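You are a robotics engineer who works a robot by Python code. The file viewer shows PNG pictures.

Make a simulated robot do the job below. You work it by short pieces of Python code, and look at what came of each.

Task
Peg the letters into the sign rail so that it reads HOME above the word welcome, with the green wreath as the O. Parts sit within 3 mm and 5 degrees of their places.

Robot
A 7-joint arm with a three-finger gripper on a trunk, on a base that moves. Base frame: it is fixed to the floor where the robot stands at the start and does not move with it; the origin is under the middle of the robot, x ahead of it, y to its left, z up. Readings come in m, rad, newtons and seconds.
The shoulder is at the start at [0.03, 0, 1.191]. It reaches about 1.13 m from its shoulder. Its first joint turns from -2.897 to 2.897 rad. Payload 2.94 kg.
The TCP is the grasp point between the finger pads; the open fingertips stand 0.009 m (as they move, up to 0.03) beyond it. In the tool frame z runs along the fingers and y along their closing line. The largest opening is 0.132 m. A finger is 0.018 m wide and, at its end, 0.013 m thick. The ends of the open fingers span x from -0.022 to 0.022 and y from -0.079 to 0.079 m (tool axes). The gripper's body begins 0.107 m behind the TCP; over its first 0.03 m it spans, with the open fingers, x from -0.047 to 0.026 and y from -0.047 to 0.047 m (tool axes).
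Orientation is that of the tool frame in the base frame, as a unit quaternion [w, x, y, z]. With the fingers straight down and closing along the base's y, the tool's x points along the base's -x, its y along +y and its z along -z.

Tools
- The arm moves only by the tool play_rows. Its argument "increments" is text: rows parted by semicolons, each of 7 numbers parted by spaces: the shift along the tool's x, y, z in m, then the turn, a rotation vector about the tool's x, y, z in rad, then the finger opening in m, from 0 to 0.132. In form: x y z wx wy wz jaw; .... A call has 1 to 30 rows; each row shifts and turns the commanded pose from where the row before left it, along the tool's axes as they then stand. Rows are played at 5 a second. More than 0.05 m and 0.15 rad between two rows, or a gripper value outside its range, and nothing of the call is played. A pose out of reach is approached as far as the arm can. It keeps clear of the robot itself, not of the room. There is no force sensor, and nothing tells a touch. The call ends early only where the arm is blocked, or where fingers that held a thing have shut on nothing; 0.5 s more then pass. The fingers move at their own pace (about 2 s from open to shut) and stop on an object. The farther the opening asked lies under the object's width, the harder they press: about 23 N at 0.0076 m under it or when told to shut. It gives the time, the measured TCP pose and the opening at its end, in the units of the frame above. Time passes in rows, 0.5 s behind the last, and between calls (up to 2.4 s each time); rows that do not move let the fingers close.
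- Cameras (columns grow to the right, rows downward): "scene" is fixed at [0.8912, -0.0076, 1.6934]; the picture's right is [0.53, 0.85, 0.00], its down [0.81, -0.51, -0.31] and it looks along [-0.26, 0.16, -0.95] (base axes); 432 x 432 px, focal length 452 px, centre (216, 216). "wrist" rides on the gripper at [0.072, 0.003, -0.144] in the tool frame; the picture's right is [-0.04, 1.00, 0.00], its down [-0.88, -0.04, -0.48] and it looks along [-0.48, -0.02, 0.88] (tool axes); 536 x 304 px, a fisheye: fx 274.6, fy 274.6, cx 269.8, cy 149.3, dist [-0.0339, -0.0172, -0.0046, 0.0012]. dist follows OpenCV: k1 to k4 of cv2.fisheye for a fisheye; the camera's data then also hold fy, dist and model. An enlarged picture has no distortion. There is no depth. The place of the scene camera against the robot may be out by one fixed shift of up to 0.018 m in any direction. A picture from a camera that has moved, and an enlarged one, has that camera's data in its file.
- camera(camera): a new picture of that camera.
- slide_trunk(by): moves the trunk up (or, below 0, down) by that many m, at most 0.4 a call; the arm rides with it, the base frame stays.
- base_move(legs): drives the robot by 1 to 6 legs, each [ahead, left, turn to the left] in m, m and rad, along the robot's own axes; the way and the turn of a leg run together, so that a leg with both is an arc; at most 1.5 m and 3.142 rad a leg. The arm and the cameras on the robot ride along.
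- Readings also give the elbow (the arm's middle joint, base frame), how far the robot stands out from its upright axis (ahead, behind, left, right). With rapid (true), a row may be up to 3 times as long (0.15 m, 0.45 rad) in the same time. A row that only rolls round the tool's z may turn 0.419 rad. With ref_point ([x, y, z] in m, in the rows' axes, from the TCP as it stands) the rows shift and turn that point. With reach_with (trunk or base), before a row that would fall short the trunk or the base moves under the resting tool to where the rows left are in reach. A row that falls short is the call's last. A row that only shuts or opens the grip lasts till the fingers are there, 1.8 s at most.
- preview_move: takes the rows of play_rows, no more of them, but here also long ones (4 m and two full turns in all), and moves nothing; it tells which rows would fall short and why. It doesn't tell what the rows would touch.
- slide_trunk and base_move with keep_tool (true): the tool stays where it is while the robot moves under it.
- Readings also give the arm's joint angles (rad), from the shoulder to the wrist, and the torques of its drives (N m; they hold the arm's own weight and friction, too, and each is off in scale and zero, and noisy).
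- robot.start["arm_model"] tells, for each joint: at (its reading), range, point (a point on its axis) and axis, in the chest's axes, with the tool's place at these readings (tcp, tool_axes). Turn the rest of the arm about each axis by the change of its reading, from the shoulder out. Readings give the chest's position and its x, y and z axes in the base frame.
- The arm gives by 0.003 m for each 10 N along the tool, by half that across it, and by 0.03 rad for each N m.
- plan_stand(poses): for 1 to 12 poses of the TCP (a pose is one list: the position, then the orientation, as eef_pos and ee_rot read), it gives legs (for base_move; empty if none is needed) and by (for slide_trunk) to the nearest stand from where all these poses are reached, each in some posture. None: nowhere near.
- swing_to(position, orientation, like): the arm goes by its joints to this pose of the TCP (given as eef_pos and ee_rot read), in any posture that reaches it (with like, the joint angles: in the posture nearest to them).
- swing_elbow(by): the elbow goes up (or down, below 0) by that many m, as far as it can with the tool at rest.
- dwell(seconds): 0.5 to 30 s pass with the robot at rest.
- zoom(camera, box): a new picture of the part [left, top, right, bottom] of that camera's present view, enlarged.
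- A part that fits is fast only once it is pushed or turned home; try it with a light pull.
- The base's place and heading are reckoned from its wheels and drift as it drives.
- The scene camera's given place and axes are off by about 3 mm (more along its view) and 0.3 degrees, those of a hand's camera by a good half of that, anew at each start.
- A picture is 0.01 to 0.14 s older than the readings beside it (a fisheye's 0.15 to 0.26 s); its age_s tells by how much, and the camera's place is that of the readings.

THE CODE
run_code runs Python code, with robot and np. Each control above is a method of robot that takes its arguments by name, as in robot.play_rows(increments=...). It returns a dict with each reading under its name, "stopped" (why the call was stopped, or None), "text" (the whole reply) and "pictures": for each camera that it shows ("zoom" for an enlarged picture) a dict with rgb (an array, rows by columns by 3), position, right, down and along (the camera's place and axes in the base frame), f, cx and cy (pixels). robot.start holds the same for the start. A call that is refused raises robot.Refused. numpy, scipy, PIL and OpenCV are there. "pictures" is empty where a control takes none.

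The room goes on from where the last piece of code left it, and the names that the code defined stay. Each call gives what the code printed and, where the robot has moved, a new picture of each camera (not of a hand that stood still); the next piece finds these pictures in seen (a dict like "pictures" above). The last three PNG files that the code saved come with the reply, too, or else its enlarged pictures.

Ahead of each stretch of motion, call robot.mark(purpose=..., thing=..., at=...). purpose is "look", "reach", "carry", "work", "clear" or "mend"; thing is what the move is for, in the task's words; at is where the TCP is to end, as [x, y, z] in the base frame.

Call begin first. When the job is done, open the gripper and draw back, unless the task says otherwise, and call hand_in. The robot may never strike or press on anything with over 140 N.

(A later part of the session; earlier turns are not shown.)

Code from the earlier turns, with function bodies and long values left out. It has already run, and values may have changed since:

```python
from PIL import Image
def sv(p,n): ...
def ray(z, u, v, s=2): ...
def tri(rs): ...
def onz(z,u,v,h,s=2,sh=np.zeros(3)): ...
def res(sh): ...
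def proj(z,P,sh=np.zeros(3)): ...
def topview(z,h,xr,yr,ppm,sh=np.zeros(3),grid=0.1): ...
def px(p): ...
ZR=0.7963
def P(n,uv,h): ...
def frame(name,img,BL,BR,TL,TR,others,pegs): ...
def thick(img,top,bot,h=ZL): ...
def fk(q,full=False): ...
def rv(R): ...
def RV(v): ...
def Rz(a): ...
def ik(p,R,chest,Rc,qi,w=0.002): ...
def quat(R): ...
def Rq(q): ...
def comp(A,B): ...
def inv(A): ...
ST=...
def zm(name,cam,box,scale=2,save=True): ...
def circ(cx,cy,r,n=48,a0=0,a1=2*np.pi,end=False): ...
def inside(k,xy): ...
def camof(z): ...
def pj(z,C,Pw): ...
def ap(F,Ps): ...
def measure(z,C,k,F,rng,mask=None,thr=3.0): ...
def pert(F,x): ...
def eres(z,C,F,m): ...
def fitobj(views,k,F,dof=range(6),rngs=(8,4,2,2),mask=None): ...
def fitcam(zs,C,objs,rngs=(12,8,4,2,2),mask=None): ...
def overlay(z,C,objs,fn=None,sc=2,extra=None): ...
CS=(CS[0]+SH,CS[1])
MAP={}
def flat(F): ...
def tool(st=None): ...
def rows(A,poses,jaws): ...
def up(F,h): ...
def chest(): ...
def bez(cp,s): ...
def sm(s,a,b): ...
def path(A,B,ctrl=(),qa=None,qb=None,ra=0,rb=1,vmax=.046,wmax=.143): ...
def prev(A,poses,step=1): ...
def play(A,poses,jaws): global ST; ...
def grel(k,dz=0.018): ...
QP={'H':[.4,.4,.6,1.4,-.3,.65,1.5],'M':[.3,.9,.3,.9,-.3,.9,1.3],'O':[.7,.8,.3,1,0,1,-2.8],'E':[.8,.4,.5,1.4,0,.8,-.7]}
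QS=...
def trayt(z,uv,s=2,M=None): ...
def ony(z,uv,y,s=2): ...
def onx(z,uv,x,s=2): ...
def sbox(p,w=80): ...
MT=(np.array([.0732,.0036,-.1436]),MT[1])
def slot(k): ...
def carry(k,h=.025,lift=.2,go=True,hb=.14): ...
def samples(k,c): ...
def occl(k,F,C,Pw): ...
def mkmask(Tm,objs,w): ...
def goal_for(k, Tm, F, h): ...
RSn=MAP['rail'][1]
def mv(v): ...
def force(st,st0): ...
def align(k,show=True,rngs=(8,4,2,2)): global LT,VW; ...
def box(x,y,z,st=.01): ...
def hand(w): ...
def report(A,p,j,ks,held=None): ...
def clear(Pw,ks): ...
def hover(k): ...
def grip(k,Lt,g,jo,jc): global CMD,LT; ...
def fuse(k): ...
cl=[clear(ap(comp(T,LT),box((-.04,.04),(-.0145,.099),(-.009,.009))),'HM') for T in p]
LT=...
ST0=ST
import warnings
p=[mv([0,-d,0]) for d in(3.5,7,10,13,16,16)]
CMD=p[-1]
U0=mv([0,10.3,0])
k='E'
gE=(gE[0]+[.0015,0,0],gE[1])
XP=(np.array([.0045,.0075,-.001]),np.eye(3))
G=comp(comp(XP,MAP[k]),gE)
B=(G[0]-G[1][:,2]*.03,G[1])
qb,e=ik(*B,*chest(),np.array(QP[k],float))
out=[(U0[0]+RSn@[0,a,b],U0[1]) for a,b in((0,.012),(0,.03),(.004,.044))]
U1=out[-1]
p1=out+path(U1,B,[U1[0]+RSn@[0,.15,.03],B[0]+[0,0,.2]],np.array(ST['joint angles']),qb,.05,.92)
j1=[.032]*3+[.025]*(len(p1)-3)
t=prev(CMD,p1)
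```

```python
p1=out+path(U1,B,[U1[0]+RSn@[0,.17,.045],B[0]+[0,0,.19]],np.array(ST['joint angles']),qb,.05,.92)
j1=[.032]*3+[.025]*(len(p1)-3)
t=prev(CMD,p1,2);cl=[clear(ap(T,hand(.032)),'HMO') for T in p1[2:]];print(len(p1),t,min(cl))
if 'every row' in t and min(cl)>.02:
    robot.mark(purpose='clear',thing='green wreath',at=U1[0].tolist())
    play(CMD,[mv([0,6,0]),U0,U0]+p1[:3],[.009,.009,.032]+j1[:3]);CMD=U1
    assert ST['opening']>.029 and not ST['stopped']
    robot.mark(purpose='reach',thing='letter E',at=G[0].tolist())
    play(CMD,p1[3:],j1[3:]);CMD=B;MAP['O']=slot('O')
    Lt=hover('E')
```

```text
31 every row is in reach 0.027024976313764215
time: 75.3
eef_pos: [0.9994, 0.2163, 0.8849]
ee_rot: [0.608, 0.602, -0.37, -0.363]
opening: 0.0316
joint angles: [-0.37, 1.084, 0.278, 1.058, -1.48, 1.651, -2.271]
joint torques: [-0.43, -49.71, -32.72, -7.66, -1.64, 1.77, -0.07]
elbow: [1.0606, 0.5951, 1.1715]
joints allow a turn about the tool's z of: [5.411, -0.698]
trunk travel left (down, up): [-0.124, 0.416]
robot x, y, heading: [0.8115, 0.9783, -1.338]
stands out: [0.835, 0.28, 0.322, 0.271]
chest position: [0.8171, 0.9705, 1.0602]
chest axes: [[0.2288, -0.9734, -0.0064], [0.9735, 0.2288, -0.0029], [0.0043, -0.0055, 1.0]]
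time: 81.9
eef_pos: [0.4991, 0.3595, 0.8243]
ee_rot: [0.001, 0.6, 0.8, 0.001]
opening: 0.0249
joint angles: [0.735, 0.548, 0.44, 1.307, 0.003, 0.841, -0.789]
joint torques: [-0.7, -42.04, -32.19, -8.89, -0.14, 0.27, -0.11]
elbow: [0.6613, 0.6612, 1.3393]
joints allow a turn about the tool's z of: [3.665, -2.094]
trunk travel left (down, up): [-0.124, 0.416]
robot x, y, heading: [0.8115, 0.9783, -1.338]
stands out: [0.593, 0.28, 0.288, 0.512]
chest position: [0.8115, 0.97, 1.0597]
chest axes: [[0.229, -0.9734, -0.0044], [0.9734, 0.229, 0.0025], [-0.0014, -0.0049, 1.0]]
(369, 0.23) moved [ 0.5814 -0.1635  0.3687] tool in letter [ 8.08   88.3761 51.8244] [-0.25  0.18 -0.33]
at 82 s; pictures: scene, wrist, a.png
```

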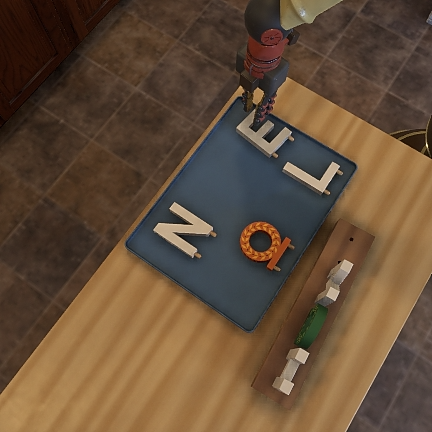

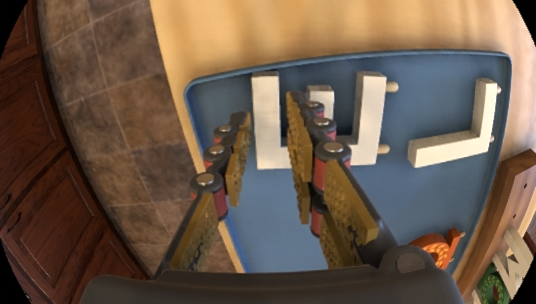

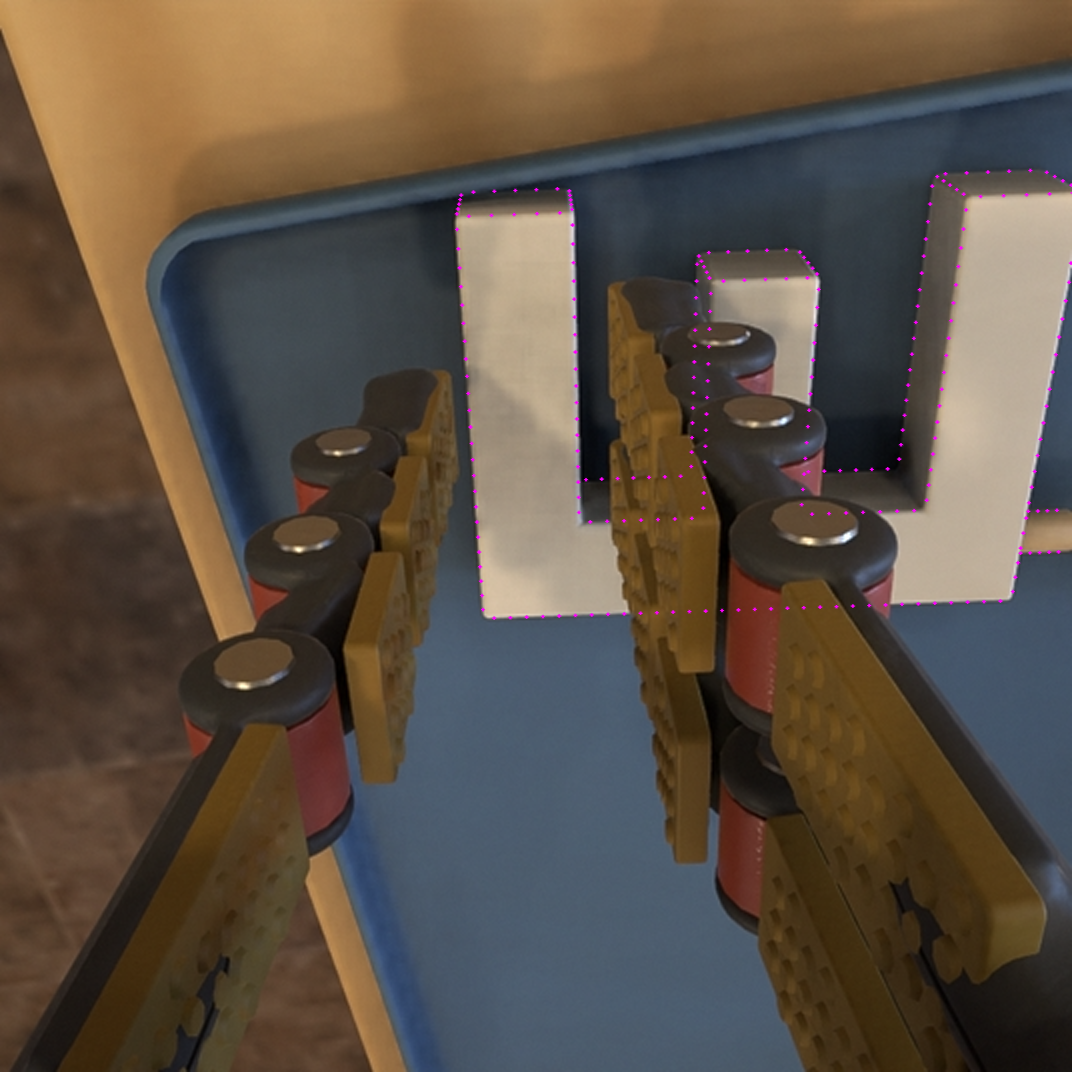

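```python
grip('E',Lt,gE,.025,.009)
k='E';XO=(np.array([.003,.0065,-.0008]),np.eye(3))
B=comp(up(comp(XO,slot(k)),.02),inv(LT));qb,e=ik(*B,*chest(),np.array(QS[k],float))
p=path(CMD,B,[CMD[0]+[0,0,.17],B[0]+RSn@[.07,.07,-.07],B[0]+RSn@[.01,.05,0]],np.array(ST['joint angles']),qb,.06,.88)
report(CMD,p,[.02]*len(p),'HMO',LT);print(prev(CMD,p+[up(B,-.03)]))
```

```text
time: 83.7
eef_pos: [0.4958, 0.3611, 0.7928]
ee_rot: [0.001, 0.604, 0.797, 0.0]
opening: 0.019
joint angles: [0.738, 0.613, 0.401, 1.337, 0.003, 0.784, -0.784]
joint torques: [-0.09, -44.08, -32.44, -8.39, -0.27, 0.1, -0.03]
elbow: [0.6546, 0.6475, 1.3289]
joints allow a turn about the tool's z of: [3.665, -2.094]
trunk travel left (down, up): [-0.124, 0.416]
robot x, y, heading: [0.8115, 0.9783, -1.338]
stands out: [0.592, 0.28, 0.288, 0.514]
chest position: [0.8113, 0.9699, 1.0597]
chest axes: [[0.229, -0.9734, -0.0045], [0.9734, 0.229, 0.0027], [-0.0016, -0.005, 1.0]]
(175, 0.14) tool in letter [ 9.2323 89.8832 21.554 ] [ 9.5 89.8 21.2] [ 0.02  0.08 -0.08]
clear mm [267 258 233 202 177 158 145 130 104  84  70  60  56  57  63  63  46  29  15  10]
lowest [0.77  0.796 0.83  0.856 0.868 0.869 0.864 0.858 0.852 0.846 0.841 0.837 0.834 0.833 0.832 0.832 0.832 0.829 0.815 0.801]
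every row is in reach
at 84 s; pictures: scene, wrist, a.png
```

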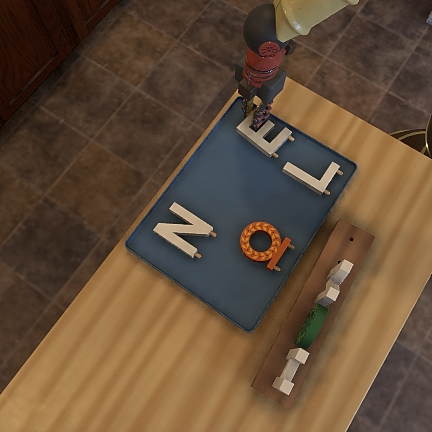

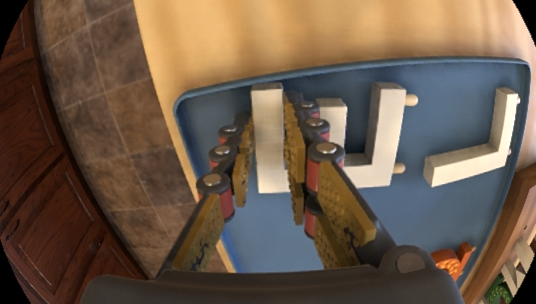

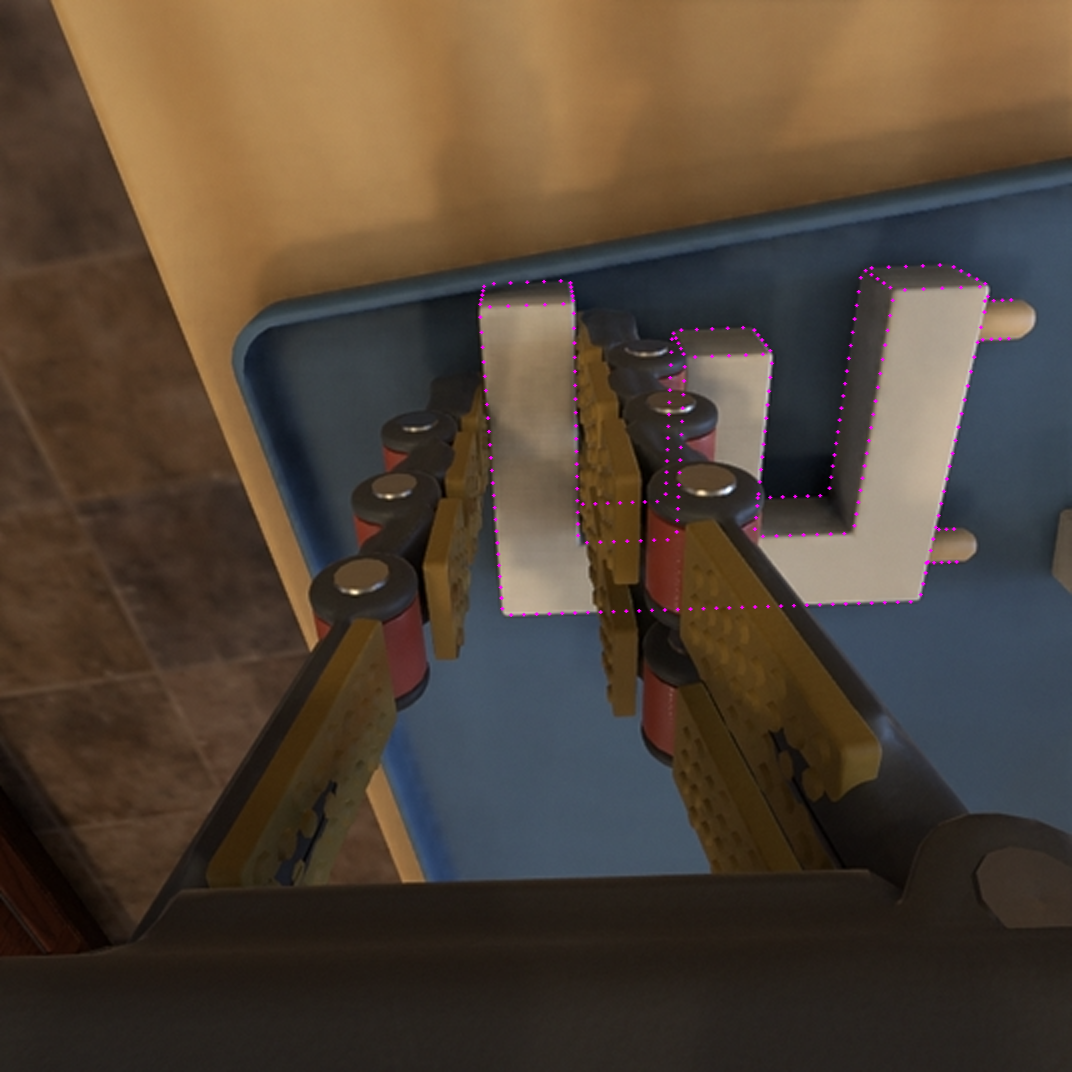

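```python
robot.mark(purpose='carry',thing='letter E',at=(B[0]-[0,0,.02]).tolist())
play(CMD,p,.009);CMD=B;ST0=ST;XO=(np.array([.003,.0063,0.]),np.eye(3))
Tm,F,Fj=align('E',rngs=(12,6,3,2));Ff=fuse('E')
```

```text
time: 88.9
eef_pos: [0.8724, 0.3609, 0.9057]
ee_rot: [-0.368, 0.367, 0.604, -0.604]
opening: 0.019
joint angles: [-0.33, 0.602, 0.637, 1.525, -1.494, 1.6, 1.199]
joint torques: [-0.8, -41.62, -22.17, -6.65, -1.16, 2.31, -0.19]
elbow: [1.0072, 0.6507, 1.2772]
joints allow a turn about the tool's z of: [1.92, -4.189]
trunk travel left (down, up): [-0.124, 0.416]
robot x, y, heading: [0.8115, 0.9783, -1.338]
stands out: [0.642, 0.28, 0.295, 0.271]
chest position: [0.8153, 0.9704, 1.0593]
chest axes: [[0.229, -0.9734, -0.0051], [0.9734, 0.229, -0.0019], [0.0031, -0.0045, 1.0]]
wrist: letter in slot [-0.132  18.8927 -0.8319] [-0.93 -0.78  0.45] (389, 0.25) (246, 0.23)
scene: [ 0.2915 18.8989 -0.6584] [ 0.07 -0.33 -0.02] (122, 0.12)
joint: [-0.0973 19.0783 -0.7025] [-0.18 -0.41  0.3 ] (347, 0.27)
rail shift [-0.2559 -0.305   0.    ] (27, 0.18)
slip [-0.0354 -0.0459 -0.3835] [-0.74 -0.39  0.18]  read-map [3.4134 8.1984 0.4643] cmd-map [3.2932 7.4101 0.1475]
fused: [-0.0742 18.9552 -0.7132] [ 0.11 -0.77  0.46] -0.14603391771675656 0.4898699416983923
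at 89 s; pictures: scene, wrist, a.png
```

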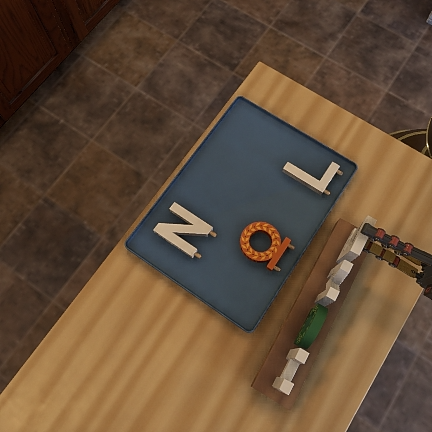

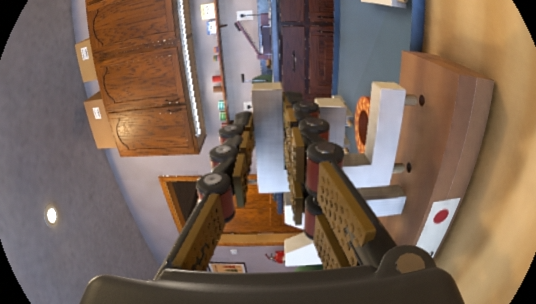

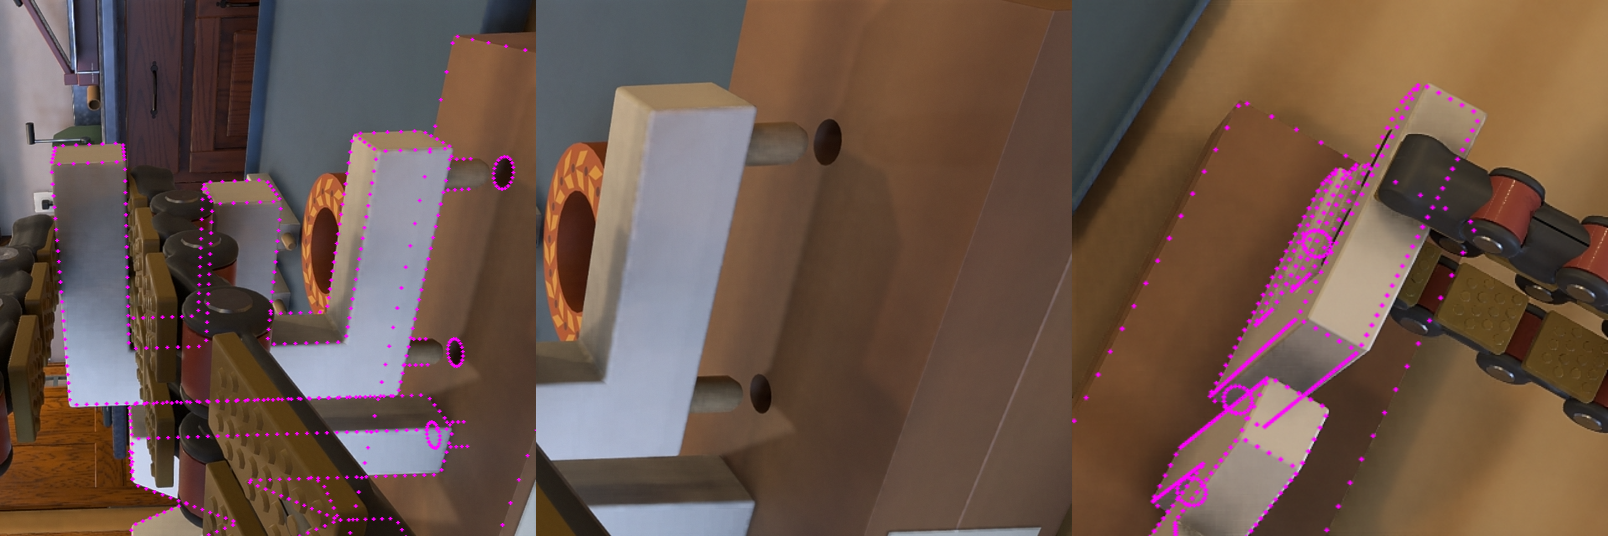

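```python
o=comp(CMD,LT)[0];Ry=Rz(np.radians(.3));Cc=(o+Ry@(CMD[0]-o),Ry@CMD[1])
p=[(Cc[0]+RSn@np.array([0,-d,.7])/1000,Cc[1]) for d in(2,4,6,8,10,12.5)]
play(CMD,p,.009);CMD=p[-1];print('force',force(ST,ST0));XO=(np.array([.0033,.0073,0.]),np.eye(3))
Tm,F,Fj=align('E');Ff=fuse('E')
```

```text
time: 90.4
eef_pos: [0.8736, 0.3592, 0.8937]
ee_rot: [0.365, -0.363, -0.606, 0.606]
opening: 0.019
joint angles: [-0.33, 0.627, 0.639, 1.518, -1.501, 1.597, 1.22]
joint torques: [-0.26, -39.66, -26.85, -4.6, -1.15, 2.44, -0.08]
elbow: [1.0098, 0.6475, 1.269]
joints allow a turn about the tool's z of: [1.92, -4.189]
trunk travel left (down, up): [-0.124, 0.416]
robot x, y, heading: [0.8115, 0.9783, -1.338]
stands out: [0.642, 0.28, 0.295, 0.271]
chest position: [0.8155, 0.9701, 1.0593]
chest axes: [[0.229, -0.9734, -0.0053], [0.9734, 0.229, -0.0021], [0.0033, -0.0047, 1.0]]
force [-0.3855 -0.5222  0.8942]
wrist: letter in slot [ 0.1262  7.4201 -0.1188] [-0.76 -0.14  0.55] (354, 0.23) (231, 0.24)
scene: [-0.5121  7.4111 -0.3916] [ 0.21  0.1  -0.06] (151, 0.15)
joint: [ 0.0819  7.4678 -0.3314] [0.15 0.21 0.31] (386, 0.33)
rail shift [-0.3001 -0.2464  0.    ] (26, 0.12)
slip [0.0388 0.0679 0.1045] [ 0.25 -0.02 -0.05]  read-map [ 4.3979  6.1096 -0.0477] cmd-map [ 3.6013  7.4251 -0.8646]
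fused: [-0.0016  7.2841 -0.3742] [ 0.25 -0.13  0.55] 0.31631421585337377 0.4356225795037373
at 90 s; pictures: scene, wrist, a.png
```

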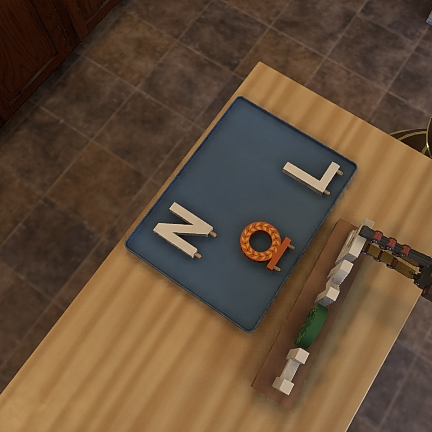

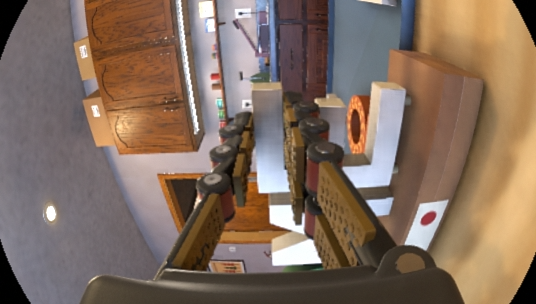

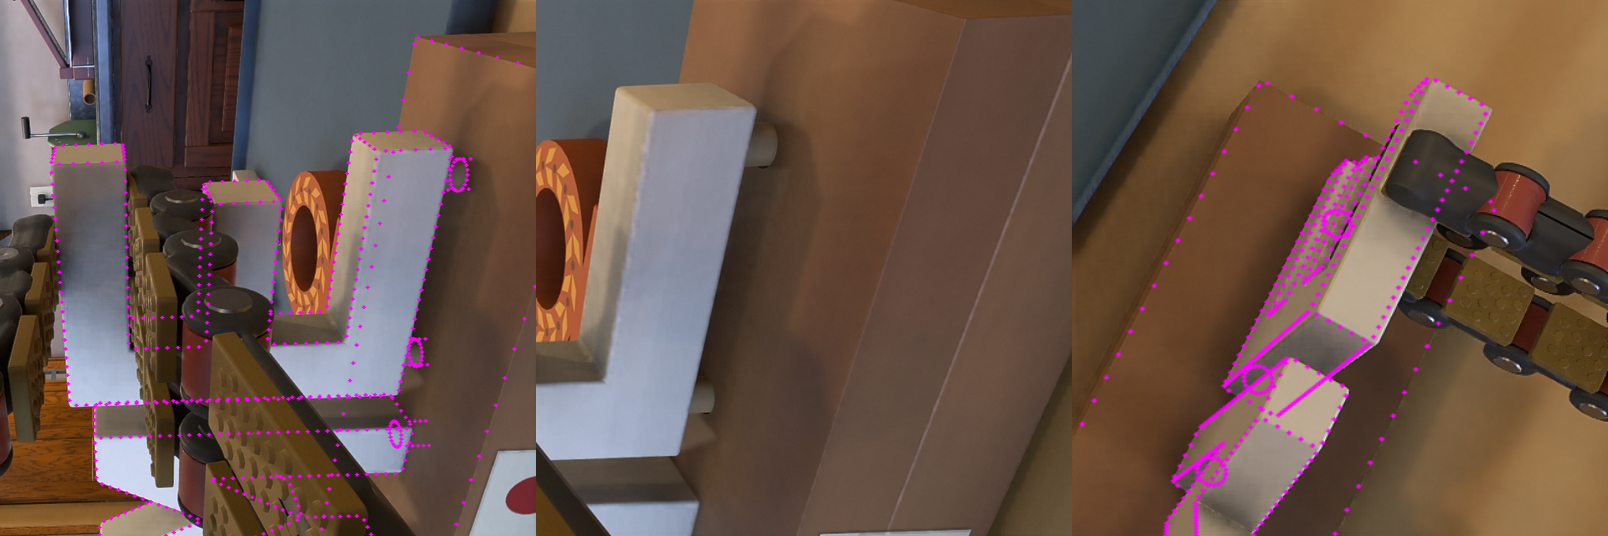

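```python
robot.mark(purpose='work',thing='letter E',at=mv([0,-7,0])[0].tolist())
p=[mv([0,-d,0]) for d in(3.5,6.5,9,11,12.5,12.5)]
play(CMD,p,.009);CMD=p[-1];print('force',force(ST,ST0))
Tm,F,Fj=align('E');Ff=fuse('E')
```

```text
time: 91.7
eef_pos: [0.8741, 0.361, 0.8874]
ee_rot: [0.368, -0.363, -0.601, 0.61]
opening: 0.0187
joint angles: [-0.332, 0.653, 0.642, 1.501, -1.503, 1.607, 1.229]
joint torques: [-0.58, -29.55, -19.8, -3.71, -0.37, -1.62, -0.09]
elbow: [1.0115, 0.6376, 1.2584]
joints allow a turn about the tool's z of: [1.92, -4.189]
trunk travel left (down, up): [-0.124, 0.416]
robot x, y, heading: [0.8115, 0.9784, -1.338]
stands out: [0.641, 0.28, 0.296, 0.271]
chest position: [0.8147, 0.9738, 1.0599]
chest axes: [[0.2289, -0.9734, -0.0032], [0.9734, 0.2289, -0.0022], [0.0029, -0.0026, 1.0]]
force [ 1.6567 14.1645  1.2925]
wrist: letter in slot [ 0.0491 -0.1818 -0.6183] [-0.36 -0.09  0.24] (282, 0.14) (201, 0.14)
scene: [ 0.2952 -0.1666  0.7716] [-1.31 -0.09 -0.08] (67, 0.16)
joint: [0.3222 0.3213 0.6213] [-1.24 -0.03  0.19] (263, 0.23)
rail shift [-0.2791 -0.3016  0.    ] (26, 0.11)
slip [-0.1423 -0.1338 -0.3922] [-0.24 -0.06  0.04]  read-map [4.4076 6.9278 1.4193] cmd-map [ 3.111   6.4433 -5.5975]
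fused: [0.682  0.467  0.6415] [-1.27 -0.09  0.24] -1.5519647437962354 0.19707446694443143
at 92 s; pictures: scene, wrist, a.png
```

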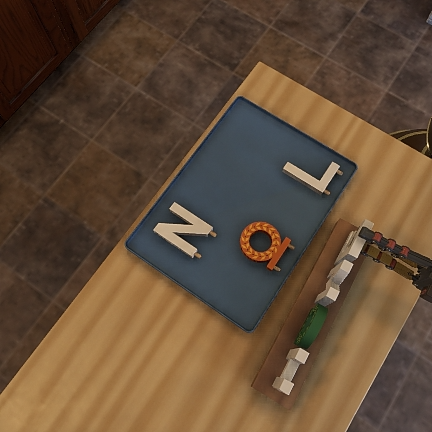

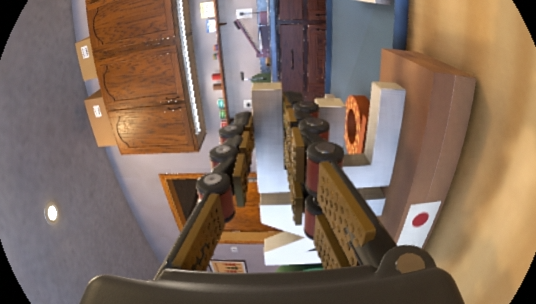

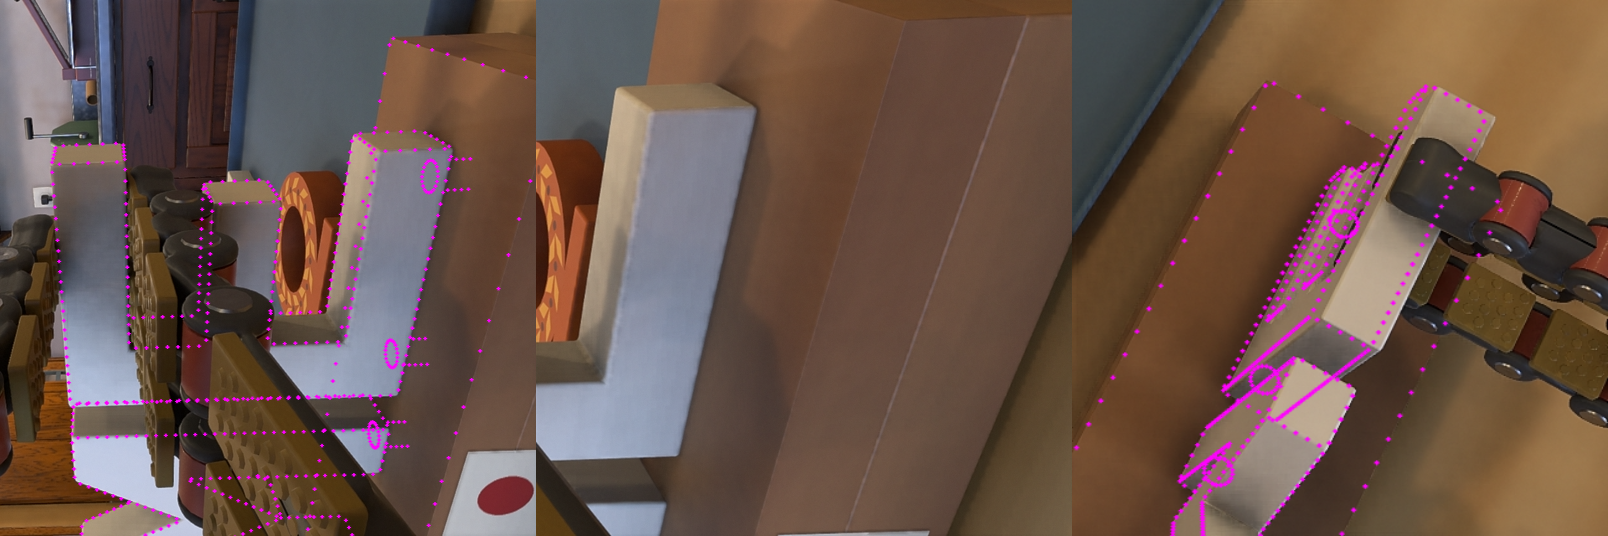

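```python
U0=mv([0,5,0])
out=[(U0[0]+RSn@[0,a,b],U0[1]) for a,b in((0,.012),(0,.03),(.002,.052),(.012,.078),(.028,.102),(.046,.12),(.06,.13),(.066,.134))]
t=prev(CMD,out);print(t)
if 'every row' in t:
    robot.mark(purpose='clear',thing='letter E',at=out[-1][0].tolist())
    play(CMD,[U0,U0]+out+[out[-1]],[.009,.025]+[.025]*3+[.132]*6);CMD=out[-1]
    MAP['E']=slot('E')
    zm('fin','wrist',[290,60,480,290],1);zm('fins','scene',[235,205,435,415],2)
```

```text
every row is in reach
time: 94.8
eef_pos: [0.9925, 0.4227, 0.9529]
ee_rot: [-0.365, 0.366, 0.606, -0.605]
opening: 0.1271
joint angles: [-0.567, 0.56, 0.592, 1.511, -1.29, 1.712, 1.119]
joint torques: [-0.16, -37.48, -27.23, -5.33, -1.23, 2.02, -0.07]
elbow: [1.0605, 0.7089, 1.3054]
joints allow a turn about the tool's z of: [1.92, -4.189]
trunk travel left (down, up): [-0.124, 0.416]
robot x, y, heading: [0.8115, 0.9783, -1.338]
stands out: [0.604, 0.28, 0.364, 0.271]
chest position: [0.8157, 0.9723, 1.0602]
chest axes: [[0.229, -0.9734, -0.0046], [0.9734, 0.2291, -0.0031], [0.0041, -0.0038, 1.0]]
Traceback (most recent call last):
  File "code54", line 9, in <module>
    zm('fin','wrist',[290,60,480,290],1);zm('fins','scene',[235,205,435,415],2)
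                                         ~~^^^^^^^^^^^^^^^^^^^^^^^^^^^^^^^^^^^^
  File "code14", line 3, in zm
    r=robot.zoom(camera=cam,box=[float(b) for b in box]); z=dict(r['pictures']['zoom']); Z[name]=z
Refused: 435.0 is not a number from 0 to 432
at 95 s; pictures: scene, wrist, fin.png
```

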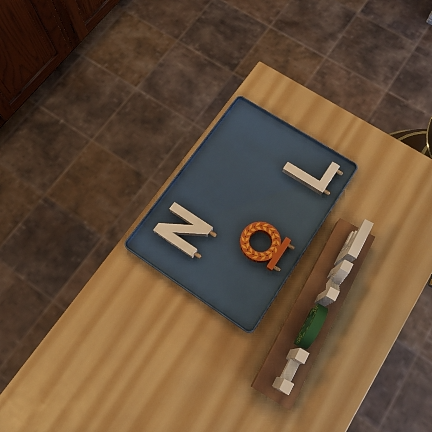

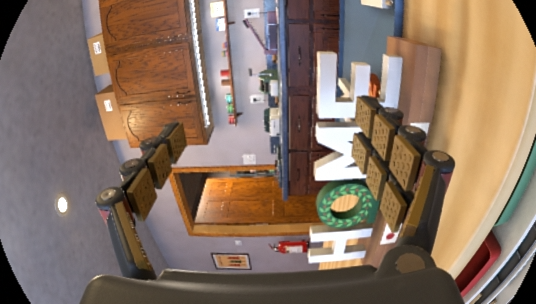

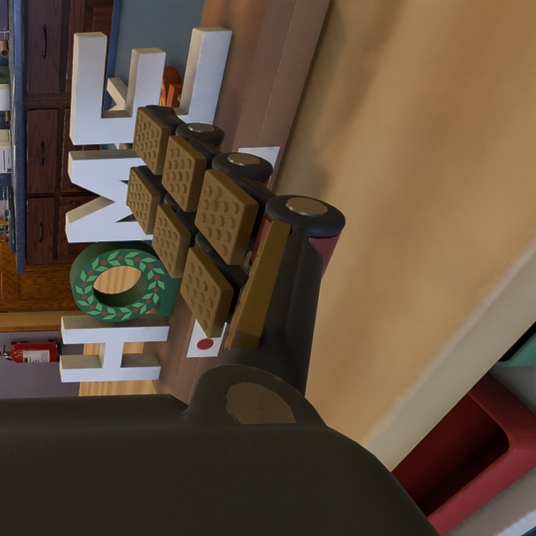

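```python
Tm=comp(inv(XO),tool());C=comp(Tm,MT)
zs=[zm('e1','wrist',[300,25,450,175],save=False),zm('e2','wrist',[290,140,430,280],save=False)]
mk=mkmask(Tm,MAP,.132);mk2=lambda z,C_,Pw:mk(z,C_,Pw)&(Pw[:,2]>ZR-.001)
C,q,_=fitcam(zs,C,MAP,(8,4,2,2),mk2);print(q)
for k in 'HOME':
    s=zm('t','scene',sbox(ap(slot(k),np.array([0,.05,0]))),save=False)
    F,q=fitobj([(s,CS)]+[(z,C) for z in zs],k,slot(k),rngs=(4,2,2),mask=mk2);e=comp(inv(slot(k)),F);print(k,(e[0]*1000).round(1),np.degrees(rv(e[1])).round(1),q)
z=zm('fin','wrist',[295,30,450,280],save=False);Image.fromarray(np.rot90(z['rgb'],-1).copy()).resize((1072,1072),Image.BICUBIC).save('a.png')
zm('fins','scene',[110,80,390,420],2);
```

```text
(889, 0.27)
H [-0.5 -0.1  0.1] [ 0.1  0.1 -0.2] (391, 0.4)
O [-0.3  0.1 -0.2] [ 0.3  0.  -0.4] (328, 0.25)
M [-0.1  0.  -0. ] [ 0.  -0.1 -0.1] (503, 0.26)
E [-0.1  0.1  0.1] [ 0.1  0.  -0. ] (417, 0.23)
at 95 s; pictures: a.png, fins.png
```

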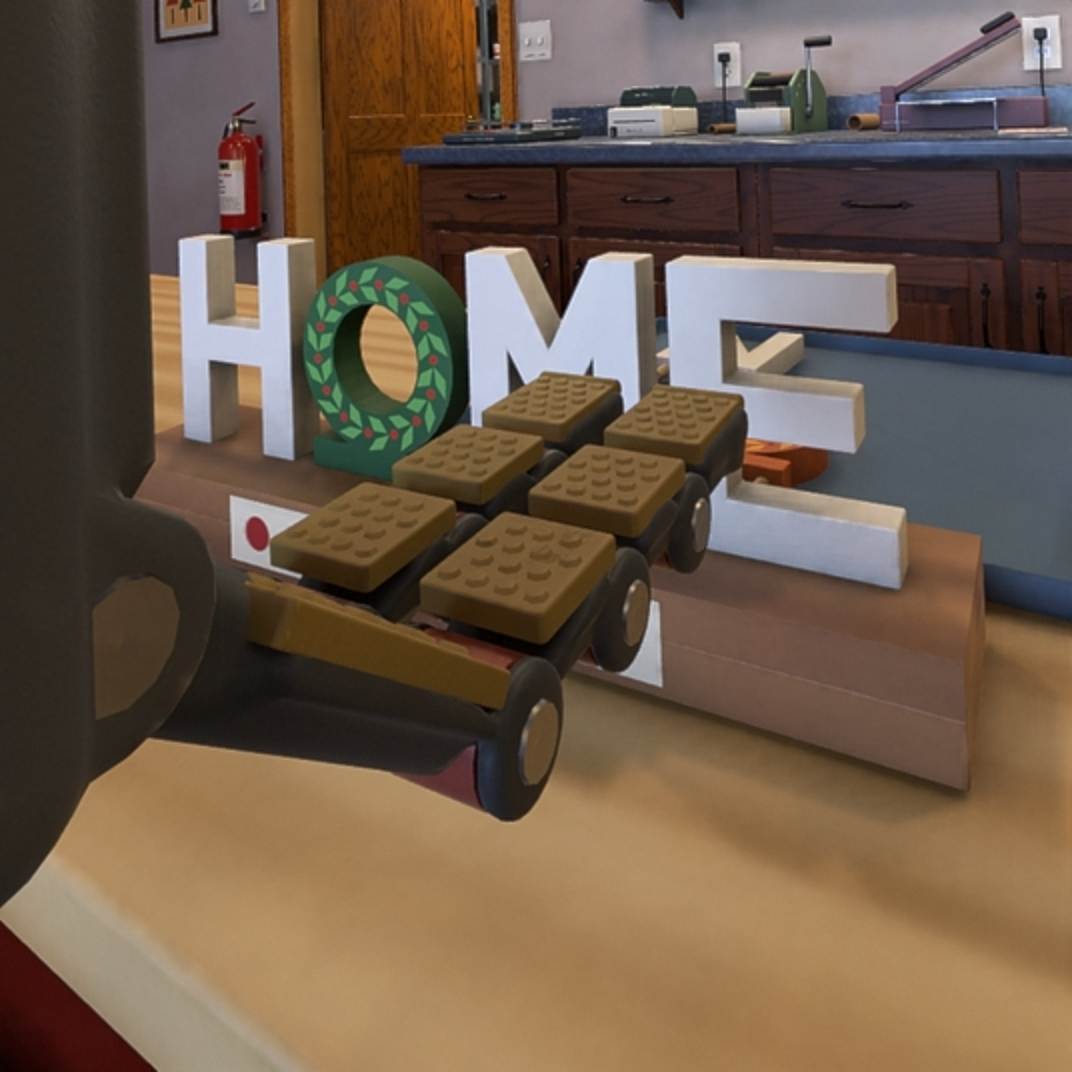

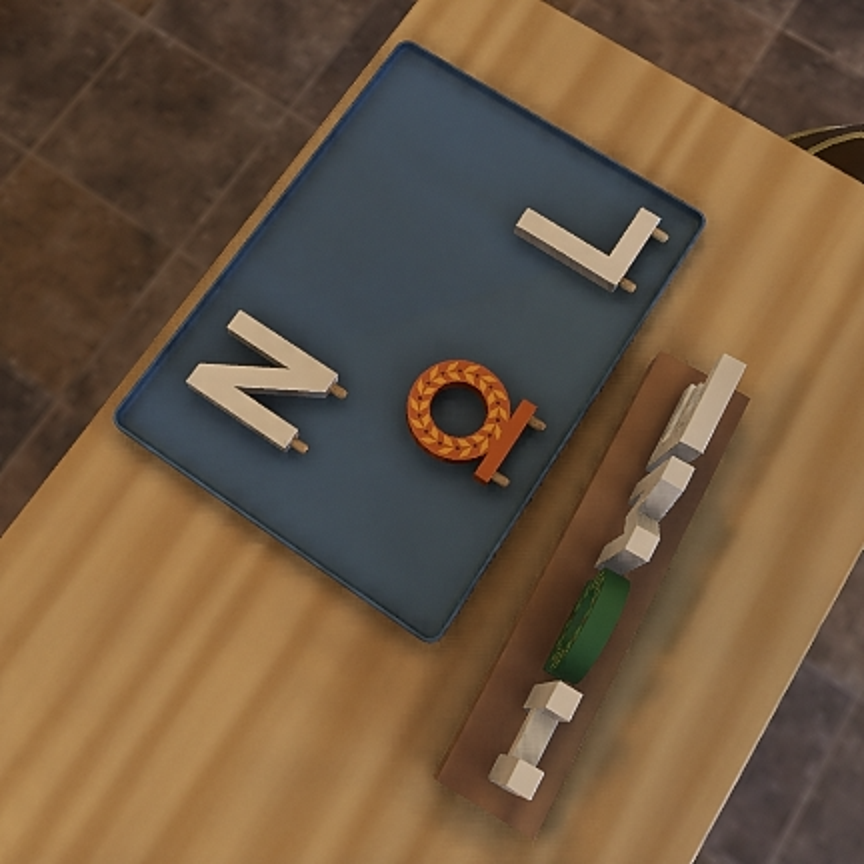

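Request:
hand_in()

```text
Handed in.
```

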